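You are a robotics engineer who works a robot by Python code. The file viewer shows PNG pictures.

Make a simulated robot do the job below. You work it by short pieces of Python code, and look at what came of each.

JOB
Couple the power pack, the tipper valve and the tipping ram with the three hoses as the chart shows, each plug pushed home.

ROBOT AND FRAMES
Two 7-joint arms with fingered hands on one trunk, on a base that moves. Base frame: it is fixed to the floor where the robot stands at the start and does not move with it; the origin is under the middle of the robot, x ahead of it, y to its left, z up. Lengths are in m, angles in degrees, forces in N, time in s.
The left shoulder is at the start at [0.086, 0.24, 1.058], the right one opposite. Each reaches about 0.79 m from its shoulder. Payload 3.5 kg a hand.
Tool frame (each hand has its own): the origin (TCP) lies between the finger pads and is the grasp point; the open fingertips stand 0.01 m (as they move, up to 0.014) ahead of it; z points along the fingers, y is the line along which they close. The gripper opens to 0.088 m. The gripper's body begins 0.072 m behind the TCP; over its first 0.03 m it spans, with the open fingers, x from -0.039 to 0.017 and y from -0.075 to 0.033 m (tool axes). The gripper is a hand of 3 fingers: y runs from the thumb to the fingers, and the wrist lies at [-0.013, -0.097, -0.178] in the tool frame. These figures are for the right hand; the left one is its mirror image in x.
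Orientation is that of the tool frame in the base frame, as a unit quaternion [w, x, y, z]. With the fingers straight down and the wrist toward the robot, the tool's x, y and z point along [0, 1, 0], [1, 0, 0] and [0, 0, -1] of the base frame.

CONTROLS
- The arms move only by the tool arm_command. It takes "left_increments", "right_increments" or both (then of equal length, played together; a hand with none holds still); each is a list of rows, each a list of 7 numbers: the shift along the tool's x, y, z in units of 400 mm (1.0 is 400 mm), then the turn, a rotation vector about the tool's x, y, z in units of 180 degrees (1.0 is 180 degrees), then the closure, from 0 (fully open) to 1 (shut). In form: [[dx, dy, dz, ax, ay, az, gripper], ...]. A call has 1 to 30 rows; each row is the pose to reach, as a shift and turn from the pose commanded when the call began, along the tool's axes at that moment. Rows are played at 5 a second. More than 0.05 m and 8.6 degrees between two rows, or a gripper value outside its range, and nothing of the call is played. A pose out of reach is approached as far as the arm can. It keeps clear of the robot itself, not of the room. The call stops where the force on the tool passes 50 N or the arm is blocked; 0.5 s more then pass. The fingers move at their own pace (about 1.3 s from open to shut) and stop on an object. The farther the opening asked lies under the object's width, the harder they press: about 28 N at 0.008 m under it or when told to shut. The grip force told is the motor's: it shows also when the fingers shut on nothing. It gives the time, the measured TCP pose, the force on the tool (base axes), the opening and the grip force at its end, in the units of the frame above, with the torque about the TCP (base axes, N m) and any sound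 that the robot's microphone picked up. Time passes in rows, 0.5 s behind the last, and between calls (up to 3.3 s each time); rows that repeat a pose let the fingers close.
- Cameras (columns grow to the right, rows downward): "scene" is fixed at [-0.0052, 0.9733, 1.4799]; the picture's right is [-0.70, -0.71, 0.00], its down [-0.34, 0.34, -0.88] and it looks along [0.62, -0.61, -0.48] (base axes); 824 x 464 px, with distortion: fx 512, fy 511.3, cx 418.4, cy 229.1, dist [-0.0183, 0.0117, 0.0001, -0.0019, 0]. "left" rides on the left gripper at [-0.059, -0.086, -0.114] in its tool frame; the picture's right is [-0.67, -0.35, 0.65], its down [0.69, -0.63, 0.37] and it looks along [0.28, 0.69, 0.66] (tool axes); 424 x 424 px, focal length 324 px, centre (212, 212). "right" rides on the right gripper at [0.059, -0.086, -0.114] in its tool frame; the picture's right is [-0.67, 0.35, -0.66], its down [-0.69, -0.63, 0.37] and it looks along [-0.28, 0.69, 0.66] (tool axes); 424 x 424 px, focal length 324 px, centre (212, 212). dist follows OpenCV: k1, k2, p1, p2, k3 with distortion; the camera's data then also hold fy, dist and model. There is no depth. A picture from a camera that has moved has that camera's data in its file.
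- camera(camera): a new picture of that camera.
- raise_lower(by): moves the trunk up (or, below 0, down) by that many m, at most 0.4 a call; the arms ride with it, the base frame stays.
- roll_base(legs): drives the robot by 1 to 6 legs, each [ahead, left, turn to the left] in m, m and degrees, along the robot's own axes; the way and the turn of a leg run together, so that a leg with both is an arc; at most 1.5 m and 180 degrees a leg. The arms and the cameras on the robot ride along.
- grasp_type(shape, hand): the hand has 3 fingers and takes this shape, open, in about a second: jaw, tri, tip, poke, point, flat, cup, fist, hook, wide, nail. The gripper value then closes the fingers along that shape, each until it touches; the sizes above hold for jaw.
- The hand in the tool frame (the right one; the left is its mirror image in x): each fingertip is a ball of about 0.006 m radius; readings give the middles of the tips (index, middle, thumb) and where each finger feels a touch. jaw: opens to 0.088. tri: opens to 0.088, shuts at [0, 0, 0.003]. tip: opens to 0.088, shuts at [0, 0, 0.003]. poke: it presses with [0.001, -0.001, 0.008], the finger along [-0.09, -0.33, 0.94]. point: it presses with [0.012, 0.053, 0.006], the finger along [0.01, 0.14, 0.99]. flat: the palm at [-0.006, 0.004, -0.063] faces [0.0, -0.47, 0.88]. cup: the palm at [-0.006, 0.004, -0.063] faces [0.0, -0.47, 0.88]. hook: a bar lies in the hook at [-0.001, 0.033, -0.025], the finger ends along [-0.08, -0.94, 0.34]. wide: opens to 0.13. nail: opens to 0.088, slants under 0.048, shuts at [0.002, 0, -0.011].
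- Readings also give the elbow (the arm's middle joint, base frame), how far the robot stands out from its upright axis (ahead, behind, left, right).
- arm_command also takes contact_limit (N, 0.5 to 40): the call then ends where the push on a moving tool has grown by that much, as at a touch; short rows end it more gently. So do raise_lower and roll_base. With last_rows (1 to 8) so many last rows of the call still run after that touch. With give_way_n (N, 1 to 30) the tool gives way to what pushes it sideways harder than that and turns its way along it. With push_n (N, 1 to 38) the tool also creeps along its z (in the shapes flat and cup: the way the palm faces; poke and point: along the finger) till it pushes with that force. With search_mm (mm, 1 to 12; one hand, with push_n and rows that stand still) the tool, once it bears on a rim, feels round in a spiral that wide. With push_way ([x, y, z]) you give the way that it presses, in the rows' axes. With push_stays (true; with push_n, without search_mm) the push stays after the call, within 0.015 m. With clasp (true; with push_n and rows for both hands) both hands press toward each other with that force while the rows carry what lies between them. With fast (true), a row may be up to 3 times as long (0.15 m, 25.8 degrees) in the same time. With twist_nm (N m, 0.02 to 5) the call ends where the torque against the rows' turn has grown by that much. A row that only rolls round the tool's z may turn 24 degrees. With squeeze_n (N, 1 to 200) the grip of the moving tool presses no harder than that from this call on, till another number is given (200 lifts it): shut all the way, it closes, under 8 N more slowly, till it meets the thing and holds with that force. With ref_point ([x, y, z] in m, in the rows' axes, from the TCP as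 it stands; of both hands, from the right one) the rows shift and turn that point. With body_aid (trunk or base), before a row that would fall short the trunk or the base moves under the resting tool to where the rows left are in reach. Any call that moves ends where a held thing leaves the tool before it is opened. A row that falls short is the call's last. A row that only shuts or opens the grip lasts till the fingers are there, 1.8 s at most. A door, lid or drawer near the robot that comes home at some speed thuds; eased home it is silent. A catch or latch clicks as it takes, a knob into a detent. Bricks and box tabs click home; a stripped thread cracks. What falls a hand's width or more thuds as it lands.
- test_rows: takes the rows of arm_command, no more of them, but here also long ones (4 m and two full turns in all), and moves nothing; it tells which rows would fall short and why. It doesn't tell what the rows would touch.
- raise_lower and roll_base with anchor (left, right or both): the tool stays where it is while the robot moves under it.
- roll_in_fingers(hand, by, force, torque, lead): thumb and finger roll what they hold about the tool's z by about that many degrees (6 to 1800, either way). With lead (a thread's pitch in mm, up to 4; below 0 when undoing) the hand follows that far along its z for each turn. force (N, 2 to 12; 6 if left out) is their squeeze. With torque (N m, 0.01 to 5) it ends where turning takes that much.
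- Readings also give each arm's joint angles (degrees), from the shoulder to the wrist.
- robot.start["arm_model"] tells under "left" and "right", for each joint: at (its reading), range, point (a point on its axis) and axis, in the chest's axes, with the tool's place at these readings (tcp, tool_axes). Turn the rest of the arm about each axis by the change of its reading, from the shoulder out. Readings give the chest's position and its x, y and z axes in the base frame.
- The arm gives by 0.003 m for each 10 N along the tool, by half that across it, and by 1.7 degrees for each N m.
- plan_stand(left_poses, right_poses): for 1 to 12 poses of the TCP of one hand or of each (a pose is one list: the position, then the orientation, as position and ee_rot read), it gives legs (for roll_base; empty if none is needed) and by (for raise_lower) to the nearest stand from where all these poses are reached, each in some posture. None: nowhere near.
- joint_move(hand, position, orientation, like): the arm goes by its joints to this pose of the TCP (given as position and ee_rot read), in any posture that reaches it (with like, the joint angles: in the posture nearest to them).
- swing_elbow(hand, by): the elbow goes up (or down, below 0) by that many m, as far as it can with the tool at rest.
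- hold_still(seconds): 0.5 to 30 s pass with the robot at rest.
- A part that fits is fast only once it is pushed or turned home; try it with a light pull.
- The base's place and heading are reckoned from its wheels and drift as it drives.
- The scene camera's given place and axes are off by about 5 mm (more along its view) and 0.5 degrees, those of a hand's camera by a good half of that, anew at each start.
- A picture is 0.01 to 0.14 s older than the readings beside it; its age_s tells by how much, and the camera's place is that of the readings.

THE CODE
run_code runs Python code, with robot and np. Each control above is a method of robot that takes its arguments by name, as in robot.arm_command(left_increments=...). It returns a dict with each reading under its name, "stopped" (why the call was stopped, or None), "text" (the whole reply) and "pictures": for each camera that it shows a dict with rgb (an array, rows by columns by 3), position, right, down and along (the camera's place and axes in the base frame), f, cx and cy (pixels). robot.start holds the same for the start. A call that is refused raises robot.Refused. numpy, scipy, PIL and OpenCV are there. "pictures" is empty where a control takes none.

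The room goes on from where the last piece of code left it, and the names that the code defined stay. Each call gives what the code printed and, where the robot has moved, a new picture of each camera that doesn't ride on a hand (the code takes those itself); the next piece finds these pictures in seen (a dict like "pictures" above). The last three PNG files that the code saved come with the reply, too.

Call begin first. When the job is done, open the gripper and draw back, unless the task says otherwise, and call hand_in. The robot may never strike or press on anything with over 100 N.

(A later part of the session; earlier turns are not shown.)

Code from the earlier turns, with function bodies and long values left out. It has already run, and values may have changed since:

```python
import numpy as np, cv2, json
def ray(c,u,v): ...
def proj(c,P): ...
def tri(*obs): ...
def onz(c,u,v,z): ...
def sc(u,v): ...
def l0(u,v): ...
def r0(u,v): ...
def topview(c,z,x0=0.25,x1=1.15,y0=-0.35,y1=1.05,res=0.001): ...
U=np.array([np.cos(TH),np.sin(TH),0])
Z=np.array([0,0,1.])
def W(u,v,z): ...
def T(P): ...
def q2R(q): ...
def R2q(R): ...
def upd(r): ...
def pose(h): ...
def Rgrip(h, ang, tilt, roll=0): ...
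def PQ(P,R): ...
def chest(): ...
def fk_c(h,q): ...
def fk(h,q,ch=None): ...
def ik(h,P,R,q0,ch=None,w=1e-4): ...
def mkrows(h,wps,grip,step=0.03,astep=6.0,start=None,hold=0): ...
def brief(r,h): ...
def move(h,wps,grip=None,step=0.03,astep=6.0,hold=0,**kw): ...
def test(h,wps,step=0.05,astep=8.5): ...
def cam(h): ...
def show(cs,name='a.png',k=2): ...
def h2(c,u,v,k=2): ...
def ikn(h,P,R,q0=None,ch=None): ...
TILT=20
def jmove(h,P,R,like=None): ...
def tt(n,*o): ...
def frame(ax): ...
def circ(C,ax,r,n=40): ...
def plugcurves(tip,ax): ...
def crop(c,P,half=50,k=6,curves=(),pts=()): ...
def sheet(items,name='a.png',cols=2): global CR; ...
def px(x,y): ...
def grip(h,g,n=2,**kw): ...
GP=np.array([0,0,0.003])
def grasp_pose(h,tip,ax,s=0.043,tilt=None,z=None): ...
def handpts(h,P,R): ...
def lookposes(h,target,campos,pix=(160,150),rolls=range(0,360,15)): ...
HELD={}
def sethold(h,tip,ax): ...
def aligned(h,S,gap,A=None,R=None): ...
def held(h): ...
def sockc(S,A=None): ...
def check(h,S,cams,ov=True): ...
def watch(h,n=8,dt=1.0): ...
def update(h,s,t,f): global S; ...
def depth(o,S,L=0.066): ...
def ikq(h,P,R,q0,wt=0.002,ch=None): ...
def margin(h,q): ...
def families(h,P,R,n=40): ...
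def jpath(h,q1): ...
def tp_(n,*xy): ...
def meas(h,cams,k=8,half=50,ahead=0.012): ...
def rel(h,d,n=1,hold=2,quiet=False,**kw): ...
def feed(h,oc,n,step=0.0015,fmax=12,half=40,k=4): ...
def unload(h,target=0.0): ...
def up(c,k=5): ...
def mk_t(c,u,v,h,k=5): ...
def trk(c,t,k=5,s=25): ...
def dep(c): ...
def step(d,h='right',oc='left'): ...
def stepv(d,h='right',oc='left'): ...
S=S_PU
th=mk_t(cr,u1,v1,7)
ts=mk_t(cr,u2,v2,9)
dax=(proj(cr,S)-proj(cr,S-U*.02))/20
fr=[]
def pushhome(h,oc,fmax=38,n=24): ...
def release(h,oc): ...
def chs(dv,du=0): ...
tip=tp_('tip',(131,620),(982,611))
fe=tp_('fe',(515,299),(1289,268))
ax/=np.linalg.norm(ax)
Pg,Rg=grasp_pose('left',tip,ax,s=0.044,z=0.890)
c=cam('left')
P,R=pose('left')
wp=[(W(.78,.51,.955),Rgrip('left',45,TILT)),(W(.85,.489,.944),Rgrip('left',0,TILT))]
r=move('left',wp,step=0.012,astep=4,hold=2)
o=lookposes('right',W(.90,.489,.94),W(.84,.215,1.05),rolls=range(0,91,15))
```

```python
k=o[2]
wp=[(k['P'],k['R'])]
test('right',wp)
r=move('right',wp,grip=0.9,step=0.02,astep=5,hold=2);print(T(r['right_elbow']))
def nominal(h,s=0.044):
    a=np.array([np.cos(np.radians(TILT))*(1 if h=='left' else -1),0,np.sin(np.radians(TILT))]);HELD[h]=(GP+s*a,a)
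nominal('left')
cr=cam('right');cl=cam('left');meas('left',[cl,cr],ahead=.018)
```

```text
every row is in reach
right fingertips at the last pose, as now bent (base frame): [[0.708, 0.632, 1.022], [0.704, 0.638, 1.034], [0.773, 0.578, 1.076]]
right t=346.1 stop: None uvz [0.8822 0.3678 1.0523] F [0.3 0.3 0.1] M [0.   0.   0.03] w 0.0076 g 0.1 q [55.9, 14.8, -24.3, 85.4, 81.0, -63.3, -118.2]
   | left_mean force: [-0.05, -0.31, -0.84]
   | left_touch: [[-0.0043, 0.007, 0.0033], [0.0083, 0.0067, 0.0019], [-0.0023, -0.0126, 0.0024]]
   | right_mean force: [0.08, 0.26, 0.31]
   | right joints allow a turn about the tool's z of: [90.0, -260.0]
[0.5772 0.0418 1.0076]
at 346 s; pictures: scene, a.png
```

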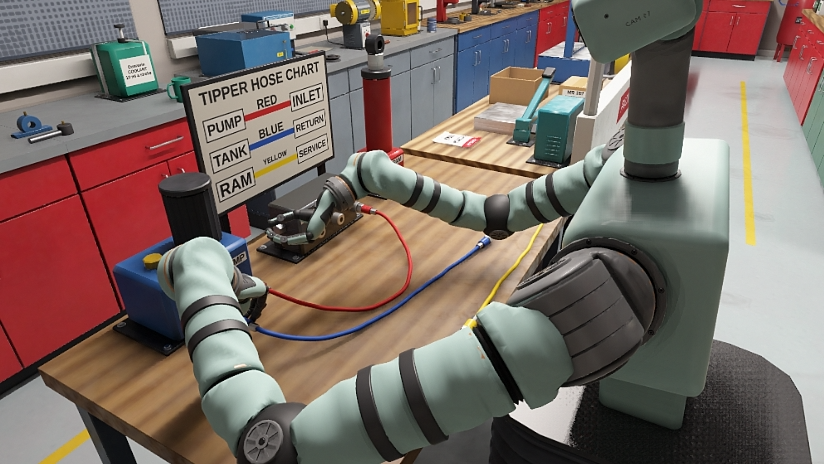

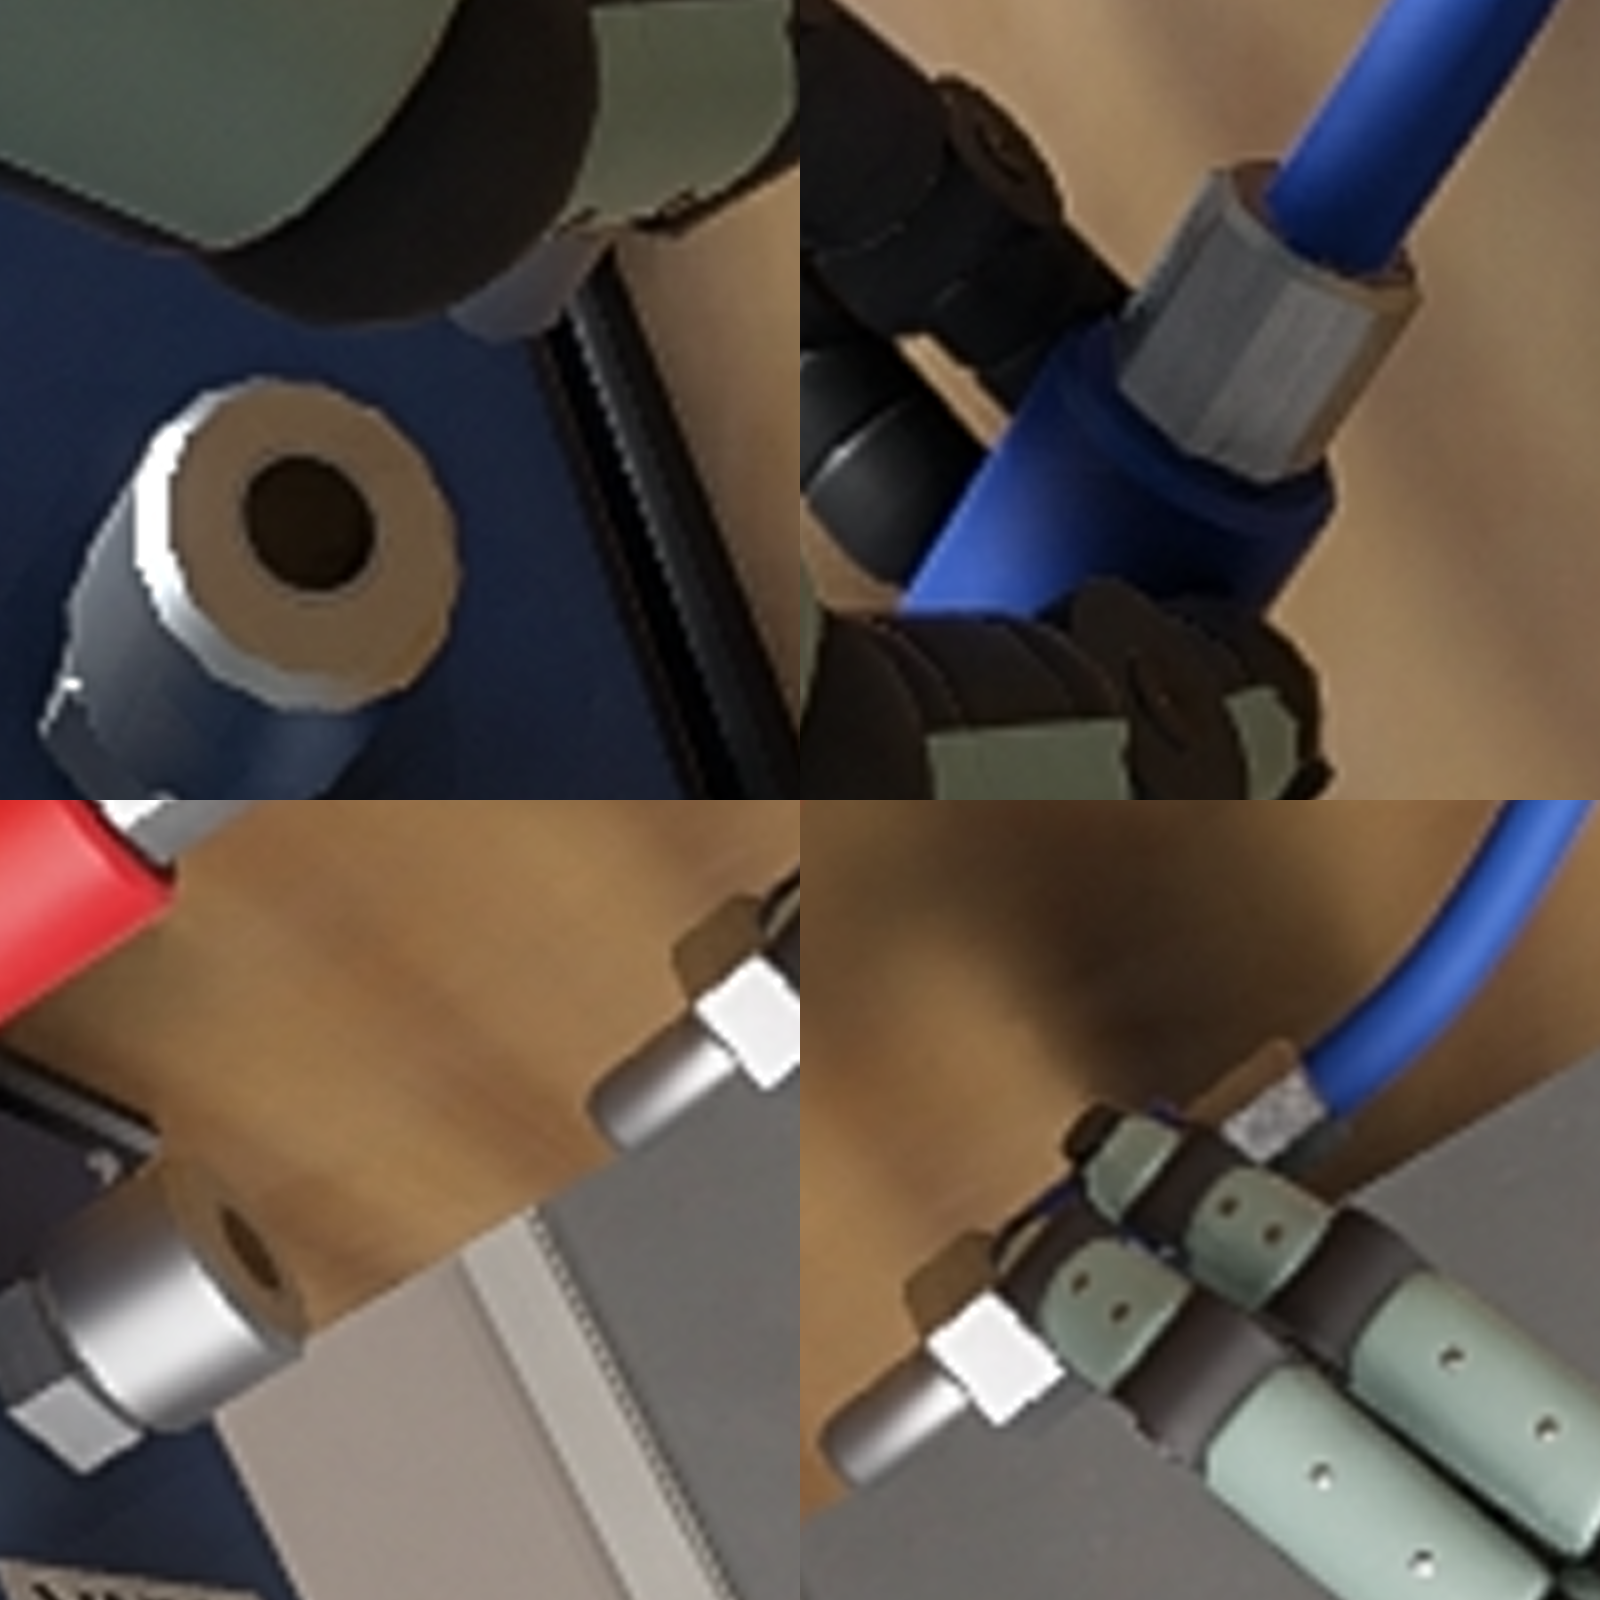

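```python
update('left',[(309,523),(249,1250)],[(512,288),(604,1128)],[(1320,232),(1322,1085)])
r=move('left',aligned('left',S,0.005),step=0.004,astep=1,hold=3)
r=upd(robot.hold_still(seconds=1.5))
cr=cam('right');cl=cam('left');meas('left',[cl,cr],k=10,half=40,ahead=0)
```

```text
sock [0.9306 0.4881 0.9406] [1.9 1.9]
tip [0.8888 0.4958 0.9455] [0.7 0.7]
ferr [0.8238 0.4886 0.9405] [2.6 2.6]
axis [0.991  0.1099 0.0767] len 0.06557930747382201 tip-sock [-0.0418  0.0077  0.005 ]
held (array([ 0.0376, -0.0055,  0.0139]), array([ 0.958 , -0.1074,  0.2658]))
left t=349.0 stop: None uvz [0.8849 0.4858 0.9454] F [-0.6 -1.  -1.1] M [ 0.04 -0.02  0.02] w 0.0127 g 16.4 q [63.2, 40.2, -32.1, 61.6, 118.6, -93.5, -53.0]
   | left_mean force: [0.09, 0.11, -0.82]
   | left_touch: [[-0.0071, 0.0075, 0.003], [0.0078, 0.0065, 0.003], [-0.001, -0.0119, 0.0022]]
   | right_mean force: [-0.03, 0.1, 0.05]
   | left joints allow a turn about the tool's z of: [40.0, -220.0]
at 351 s; pictures: scene, a.png
```

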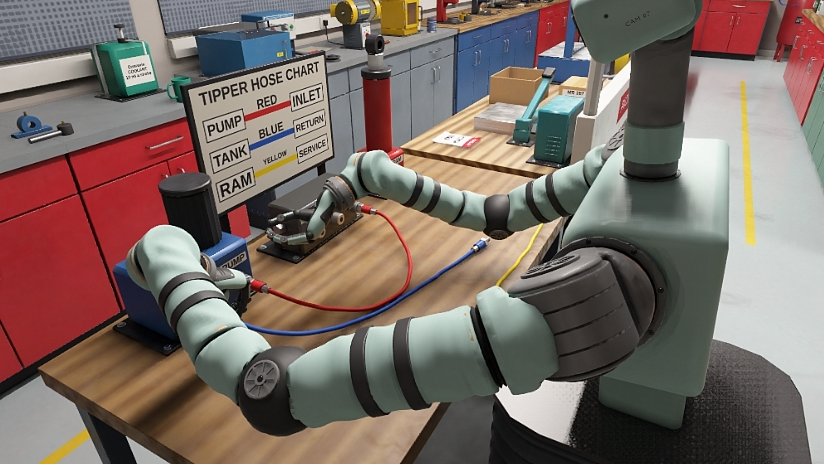

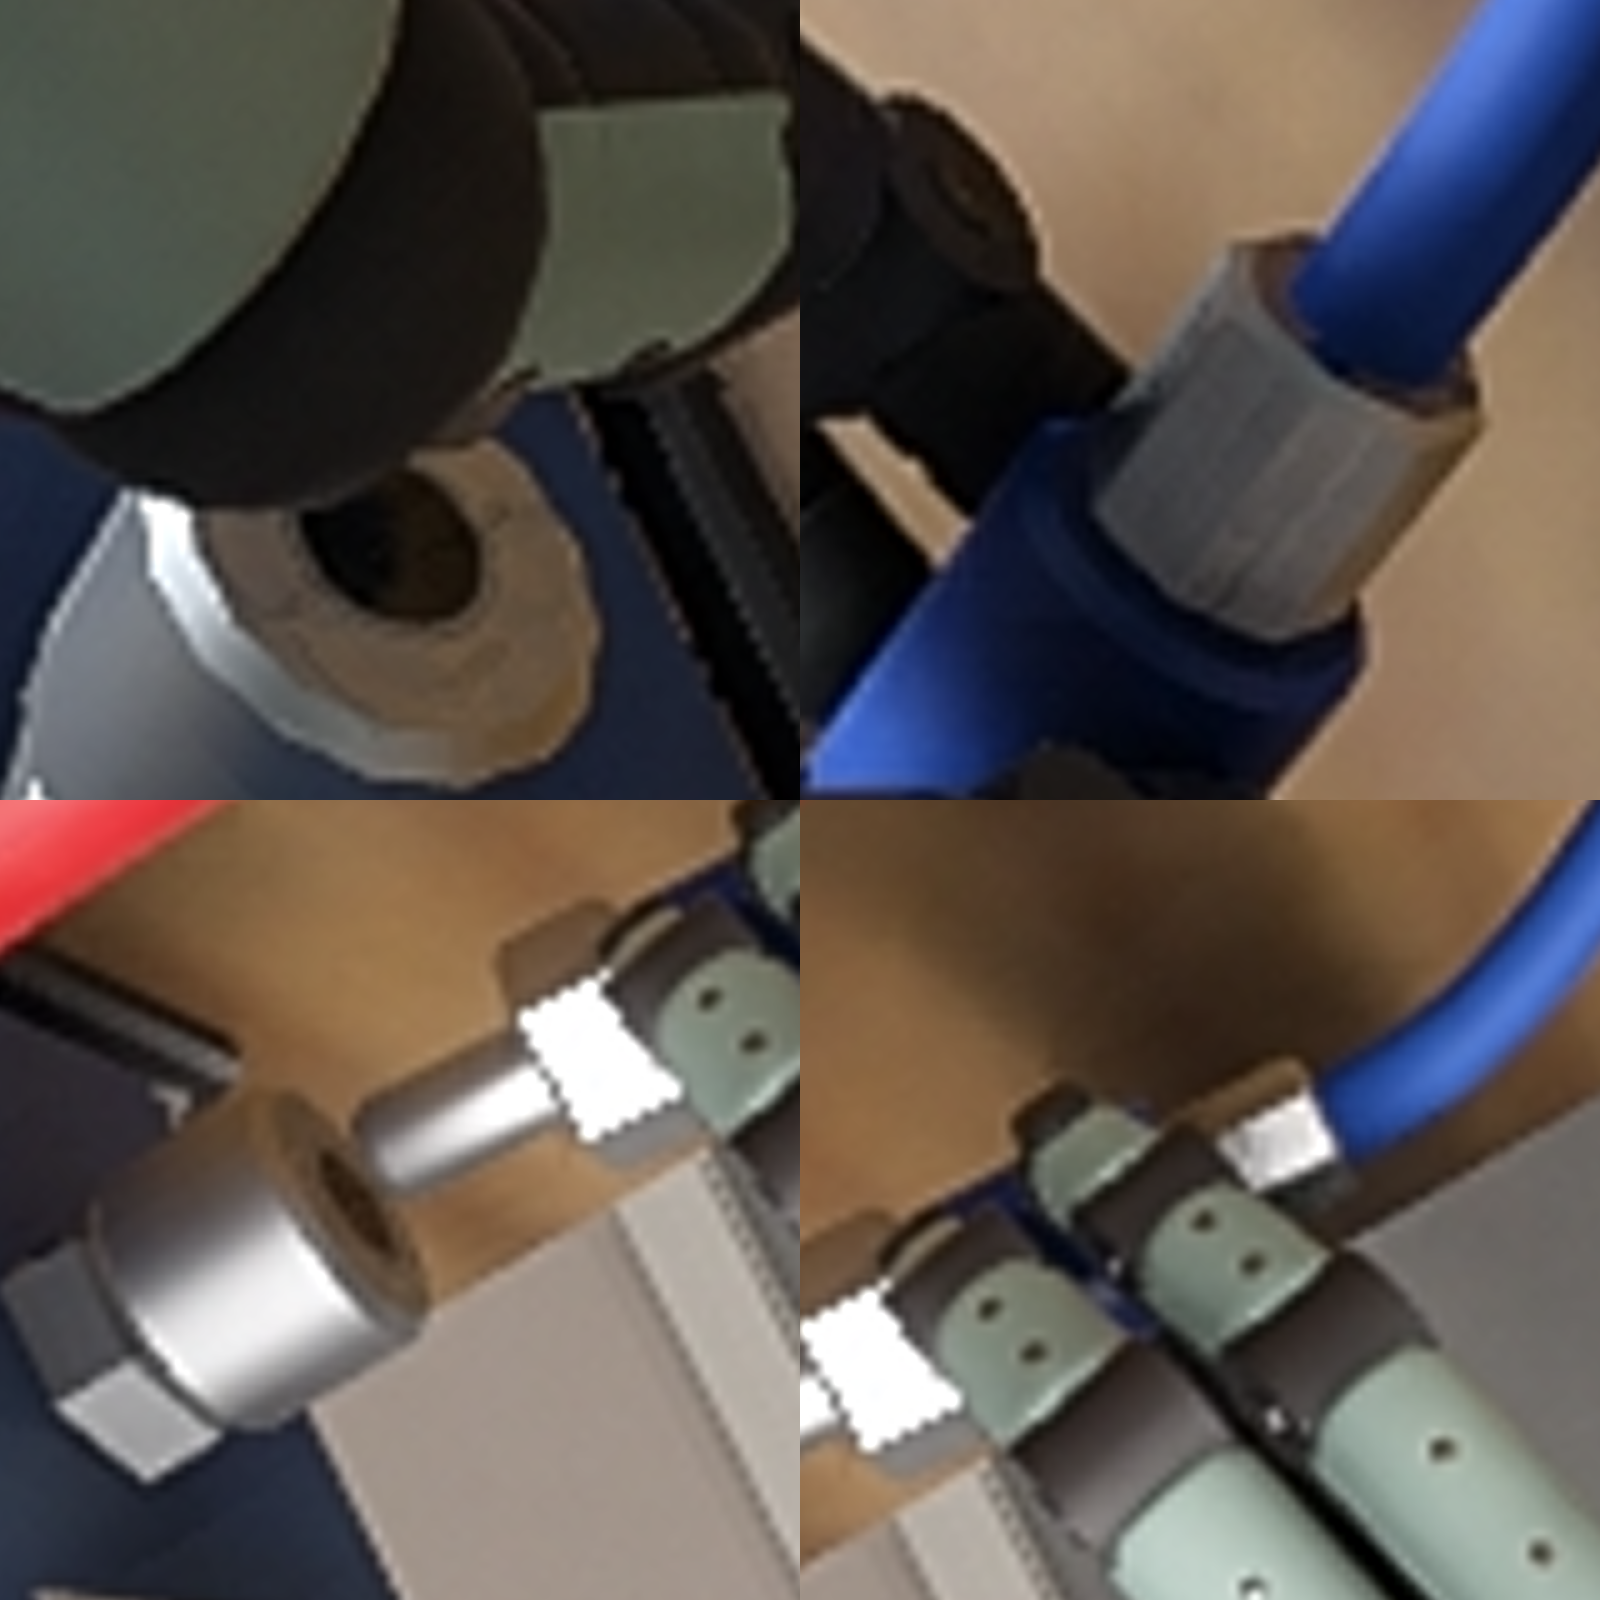

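```python
update('left',[(393,541),(355,1202)],[(432,380),(374,1153)],[(1355,330),(1330,1117)])
```

```text
sock [0.9311 0.4895 0.9395] [1.7 1.7]
tip [0.9254 0.4842 0.9382] [1.1 1.1]
ferr [0.8598 0.4915 0.9404] [2.5 2.5]
axis [ 0.9935 -0.1093 -0.0327] len 0.06605389212667276 tip-sock [-0.0057 -0.0053 -0.0013]
held (array([ 0.037 , -0.003 ,  0.0177]), array([0.9535, 0.0009, 0.3013]))
at 351 s; pictures: none, as the robot has not moved
```

```python
r=move('left',aligned('left',S,0.005),step=0.002,astep=1,hold=3)
r=upd(robot.hold_still(seconds=2.5))
cr=cam('right');cl=cam('left');meas('left',[cl,cr],k=10,half=40,ahead=0)
```

```text
left t=352.6 stop: None uvz [0.8877 0.486  0.9449] F [ 0.1 -0.4 -1.1] M [-0.02 -0.04  0.  ] w 0.0127 g 16.0 q [60.4, 42.0, -31.9, 68.3, 112.5, -86.8, -47.7]
   | left_mean force: [-0.32, -0.05, -0.45]
   | left_touch: [[-0.0074, 0.0065, 0.0031], [0.0076, 0.0069, 0.0035], [-0.0019, -0.0127, 0.0023]]
   | right_mean force: [-0.41, 0.28, -0.28]
   | left joints allow a turn about the tool's z of: [60.0, -210.0]
at 355 s; pictures: scene, a.png
```

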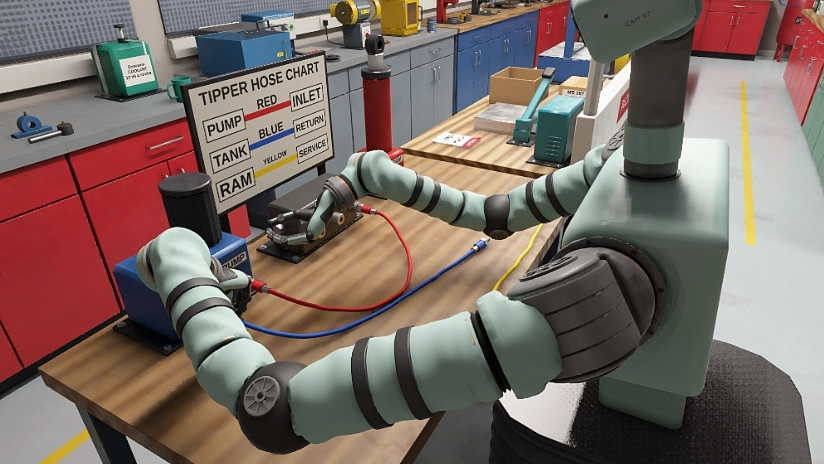

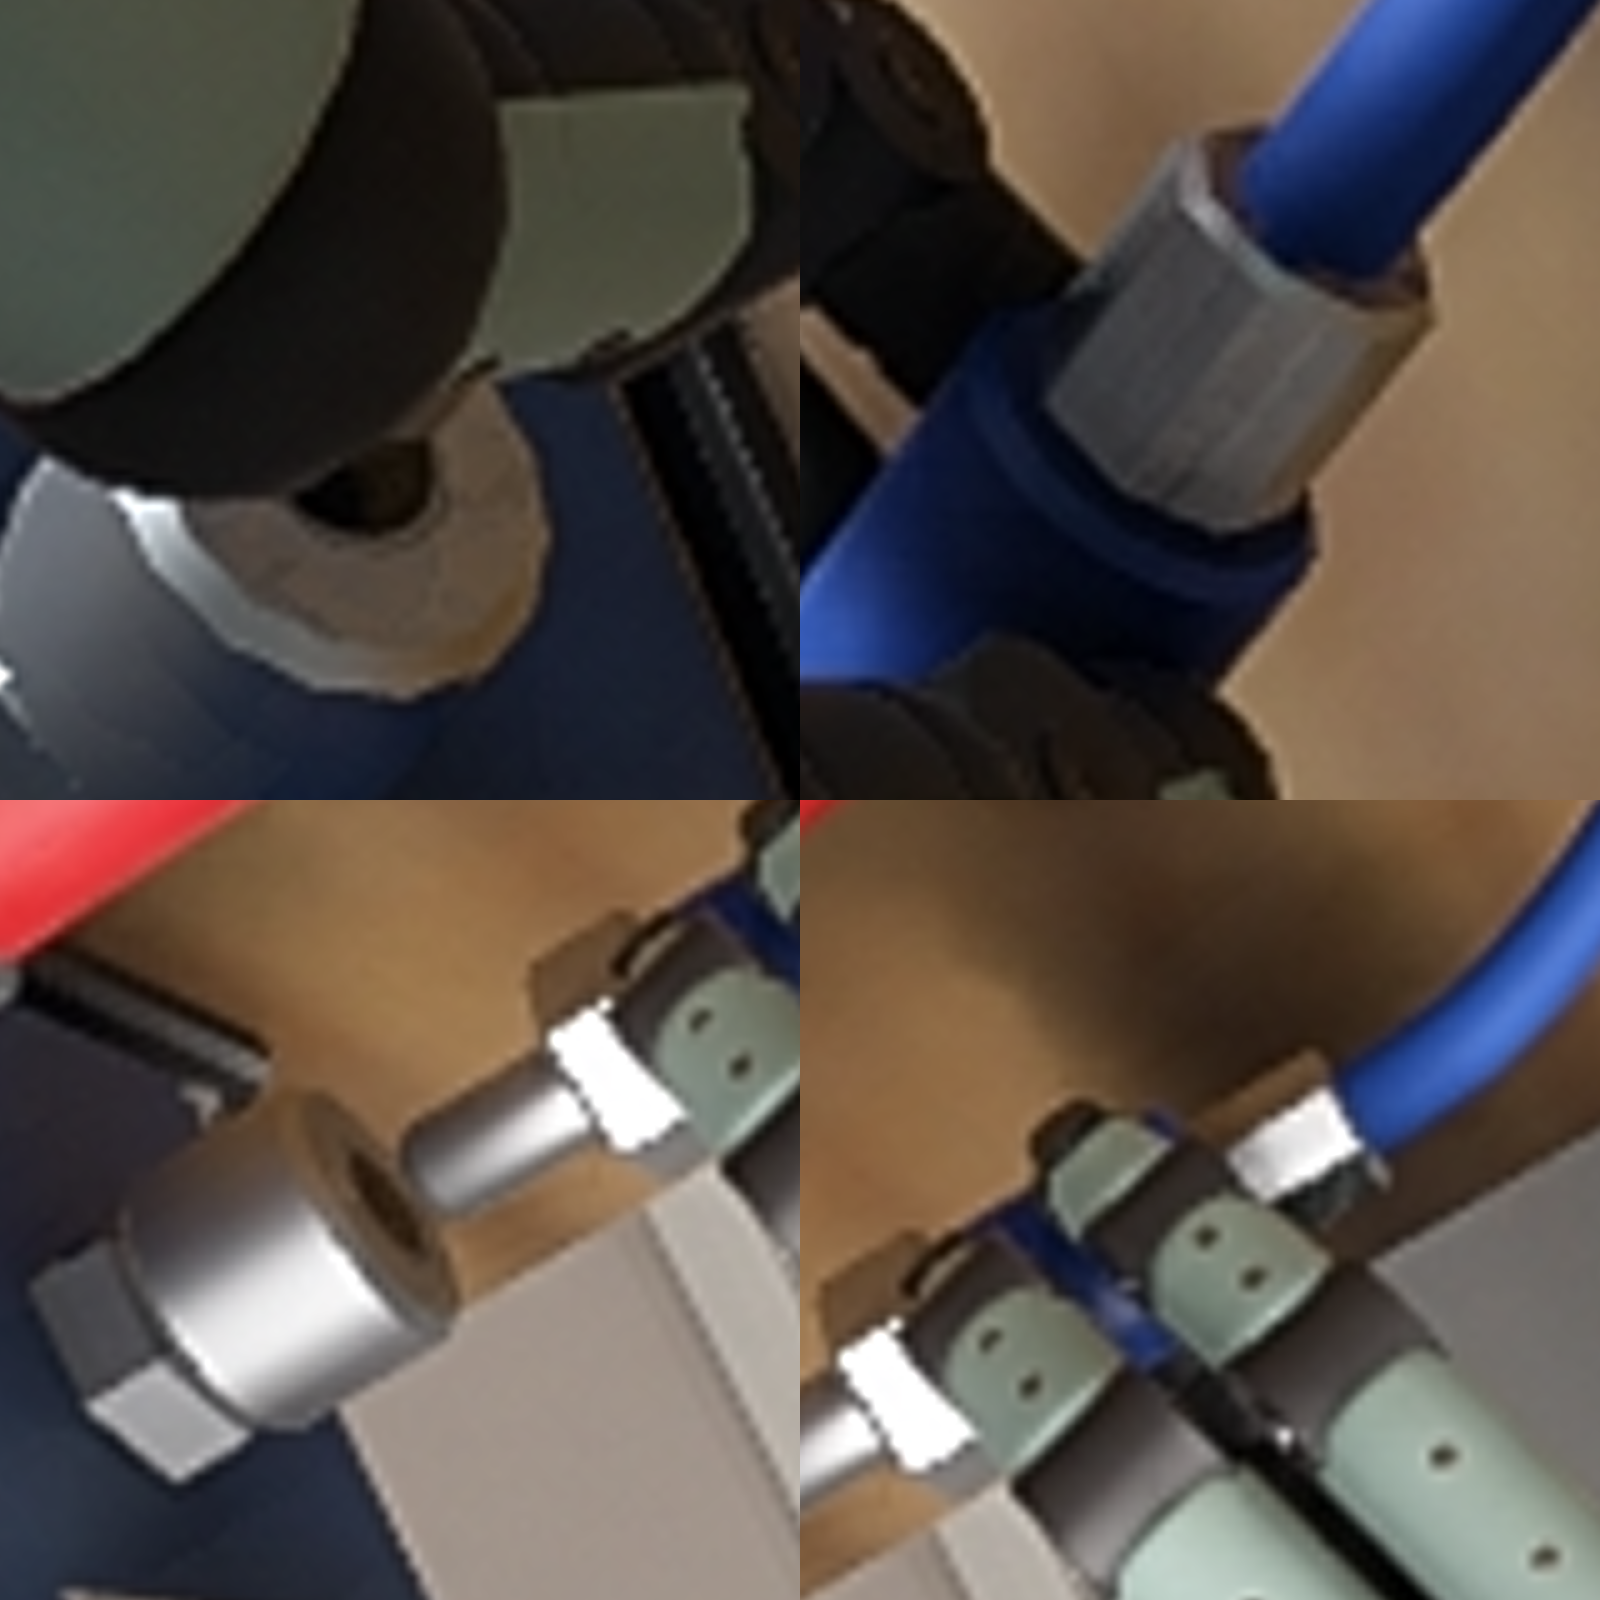

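```python
def settrack(c,hx,sk):
    global th,ts,dax
    _,u1,v1=px(*hx);_,u2,v2=px(*sk)
    th=mk_t(c,u1,v1,6);ts=mk_t(c,u2,v2,9);dax=(proj(c,S)-proj(c,S-U*.02))/20
settrack(cr,(570,1010),(250,1300))
def stage1(h,oc):
    global fr
    fr=[]
    for i in range(10):
        F=stepv(U*.0018,h,oc)
        if F[0]<-3.5:break
    sheet([crop(c,S-U*.012,40,4) for c in fr],cols=5)
stage1('left','right')
```

```text
(1.7, 0.98, 1.0) [-0.2 -0.2 -0.5] [ 0.   -0.03  0.03] [-0.0069, 0.01, 0.0034] [-0.0025, -0.0162, 0.0009] None
(3.6, 0.92, 1.0) [-0.3 -0.1 -0.5] [0.01 0.03 0.03] [-0.0073, 0.0095, 0.0033] [-0.0025, -0.0162, 0.0009] None
(6.3, 0.88, 1.0) [-3.   0.3 -0.6] [-0.02 -0.    0.01] [-0.0045, 0.0103, 0.0037] [-0.0038, -0.0164, 0.0023] None
(6.7, 0.79, 1.0) [-5.8  0.8 -1.2] [0.02 0.03 0.07] [-0.0063, 0.01, 0.0046] [-0.0024, -0.0165, 0.0017] None
at 359 s; pictures: scene, a.png
```

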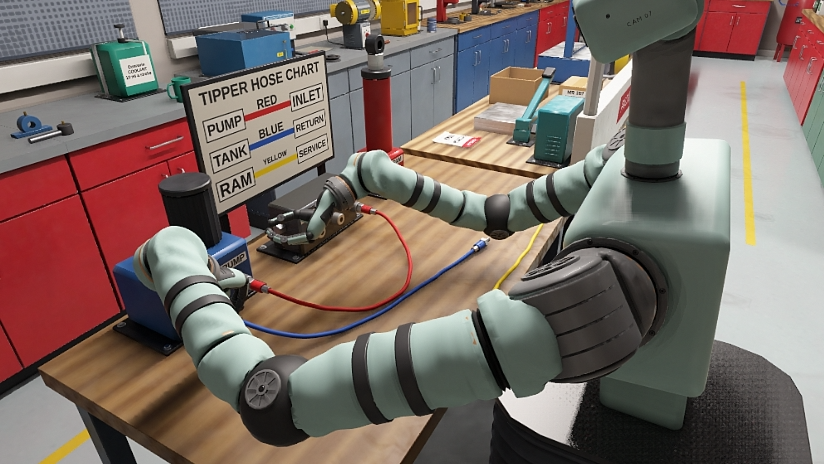

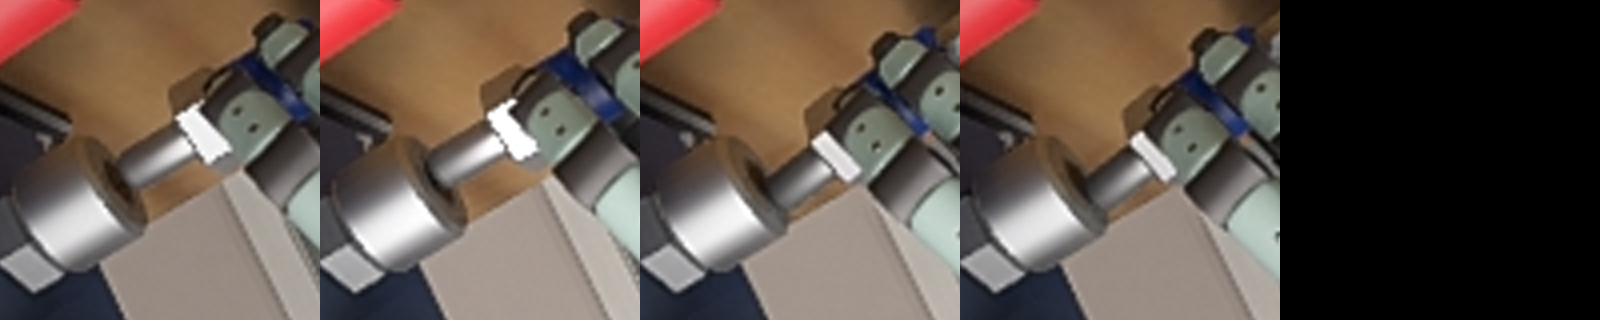

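```python
r=rel('left',-U*.005,2,hold=3);print(r['left_fingertips'])
its=[];tp,a=held('left')
for i in range(3):
    r=upd(robot.hold_still(seconds=1.0));print(r['left_fingertips'])
    cr=cam('right');cl=cam('left');its+=[crop(cl,tp-a*.02,66,4),crop(cr,tp-a*.02,66,4)]
sheet([its[i] for i in (0,2,4,1,3,5)],'b.png',cols=3)
meas('left',[cl,cr],k=10,half=40,ahead=0)
```

```text
left t=360.5 stop: None uvz [0.8891 0.4857 0.9439] F [-2.1  1.  -0.7] M [0.02 0.   0.06] w 0.0121 g 16.3 q [60.6, 41.7, -31.9, 67.6, 112.4, -86.8, -48.1]
   | left_mean force: [-2.2, -0.45, -1.3]
   | left_touch: [[-0.0031, 0.007, 0.0034], [0.009, 0.0076, 0.0023], [0.0022, -0.0122, 0.0019]]
   | right_mean force: [-0.16, -0.01, -0.01]
   | left joints allow a turn about the tool's z of: [60.0, -210.0]
[[-0.0027, 0.0099, 0.0037], [0.0082, 0.0115, 0.0028], [0.0019, -0.0155, 0.0021]]
[[-0.0027, 0.0099, 0.0037], [0.0082, 0.0115, 0.0028], [0.0019, -0.0155, 0.0021]]
[[-0.0027, 0.0099, 0.0037], [0.0082, 0.0115, 0.0028], [0.0019, -0.0155, 0.0021]]
[[-0.0039, 0.0095, 0.0045], [0.0082, 0.0115, 0.0028], [0.0009, -0.0163, 0.0015]]
at 364 s; pictures: scene, b.png, a.png
```

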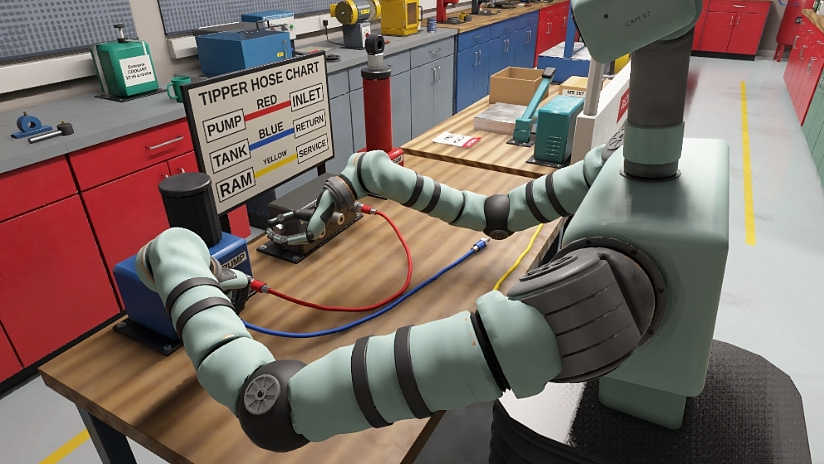

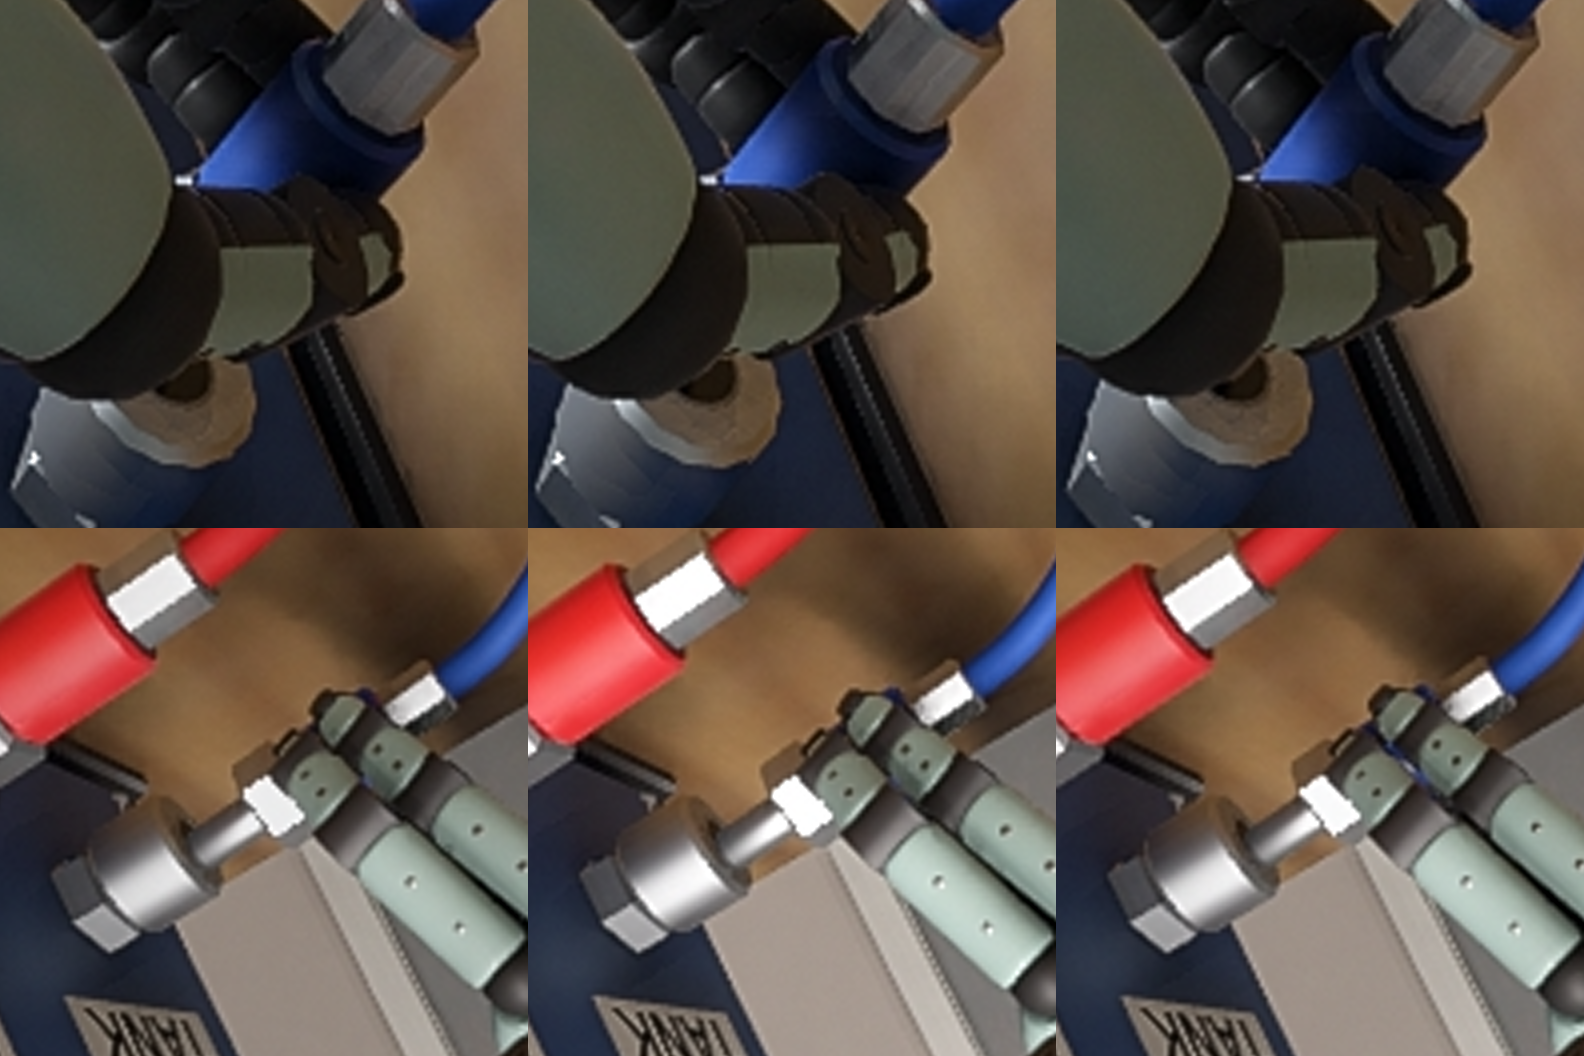

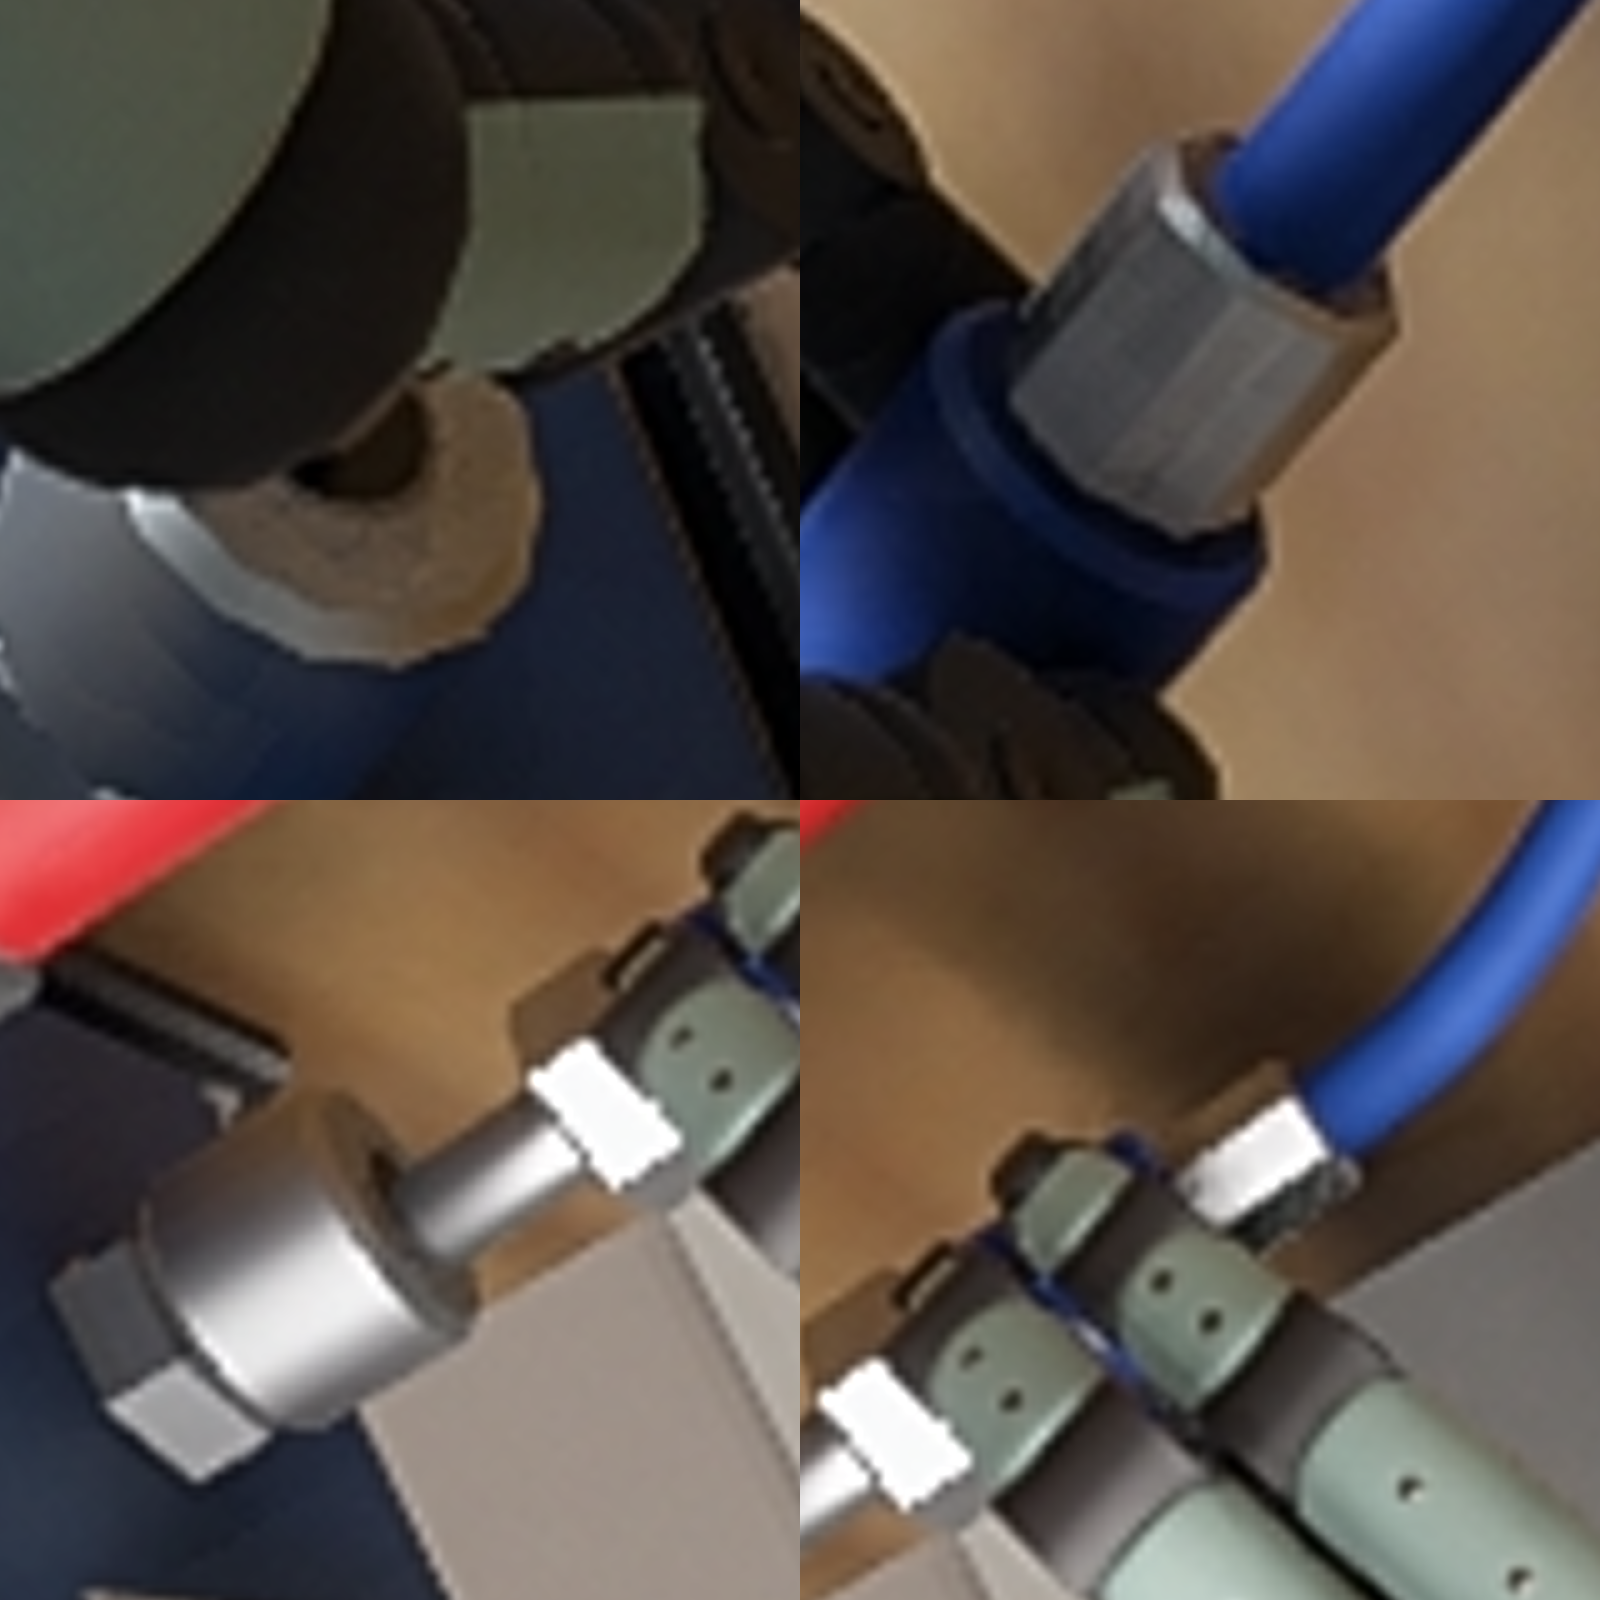

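```python
r=rel('left',-U*.005-Z*.002,3,hold=2,squeeze_n=11)
its=[]
for i in range(6):
    r=upd(robot.hold_still(seconds=1.0));print(r['left_fingertips'],r['left_gripper_force'])
    cr=cam('right');its+=[crop(cr,S-U*.02,50,5)]
sheet(its,'b.png',cols=3)
cl=cam('left');meas('left',[cl,cr],k=10,half=40,ahead=0)
```

```text
left t=364.6 stop: None uvz [0.8839 0.4872 0.9432] F [ 0.2 -0.3 -0.8] M [-0.01  0.    0.01] w 0.0123 g 10.9 q [59.7, 42.4, -31.8, 69.6, 112.3, -86.5, -47.4]
   | left_mean force: [-0.08, -0.43, -0.16]
   | left_touch: [[-0.0042, 0.0069, 0.0043], [0.0085, 0.0072, 0.0029], [0.0004, -0.012, 0.0019]]
   | right_mean force: [0.19, -0.56, 0.09]
   | left joints allow a turn about the tool's z of: [70.0, -210.0]
[[-0.0041, 0.0114, 0.0043], [0.0082, 0.0115, 0.0028], [0.0003, -0.0162, 0.0015]] 11.3
[[-0.0041, 0.0114, 0.0043], [0.0082, 0.0115, 0.0028], [0.0003, -0.0162, 0.0015]] 10.8
[[-0.0041, 0.0114, 0.0043], [0.0082, 0.0115, 0.0028], [0.0003, -0.0162, 0.0015]] 10.6
[[-0.0041, 0.0114, 0.0043], [0.0082, 0.0115, 0.0028], [0.0003, -0.0162, 0.0015]] 10.8
[[-0.0041, 0.0114, 0.0043], [0.0082, 0.0115, 0.0028], [0.0003, -0.0162, 0.0015]] 11.1
[[-0.004, 0.0097, 0.004], [0.0082, 0.0115, 0.0028], [0.001, -0.0164, 0.002]] 10.7
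at 371 s; pictures: scene, b.png, a.png
```

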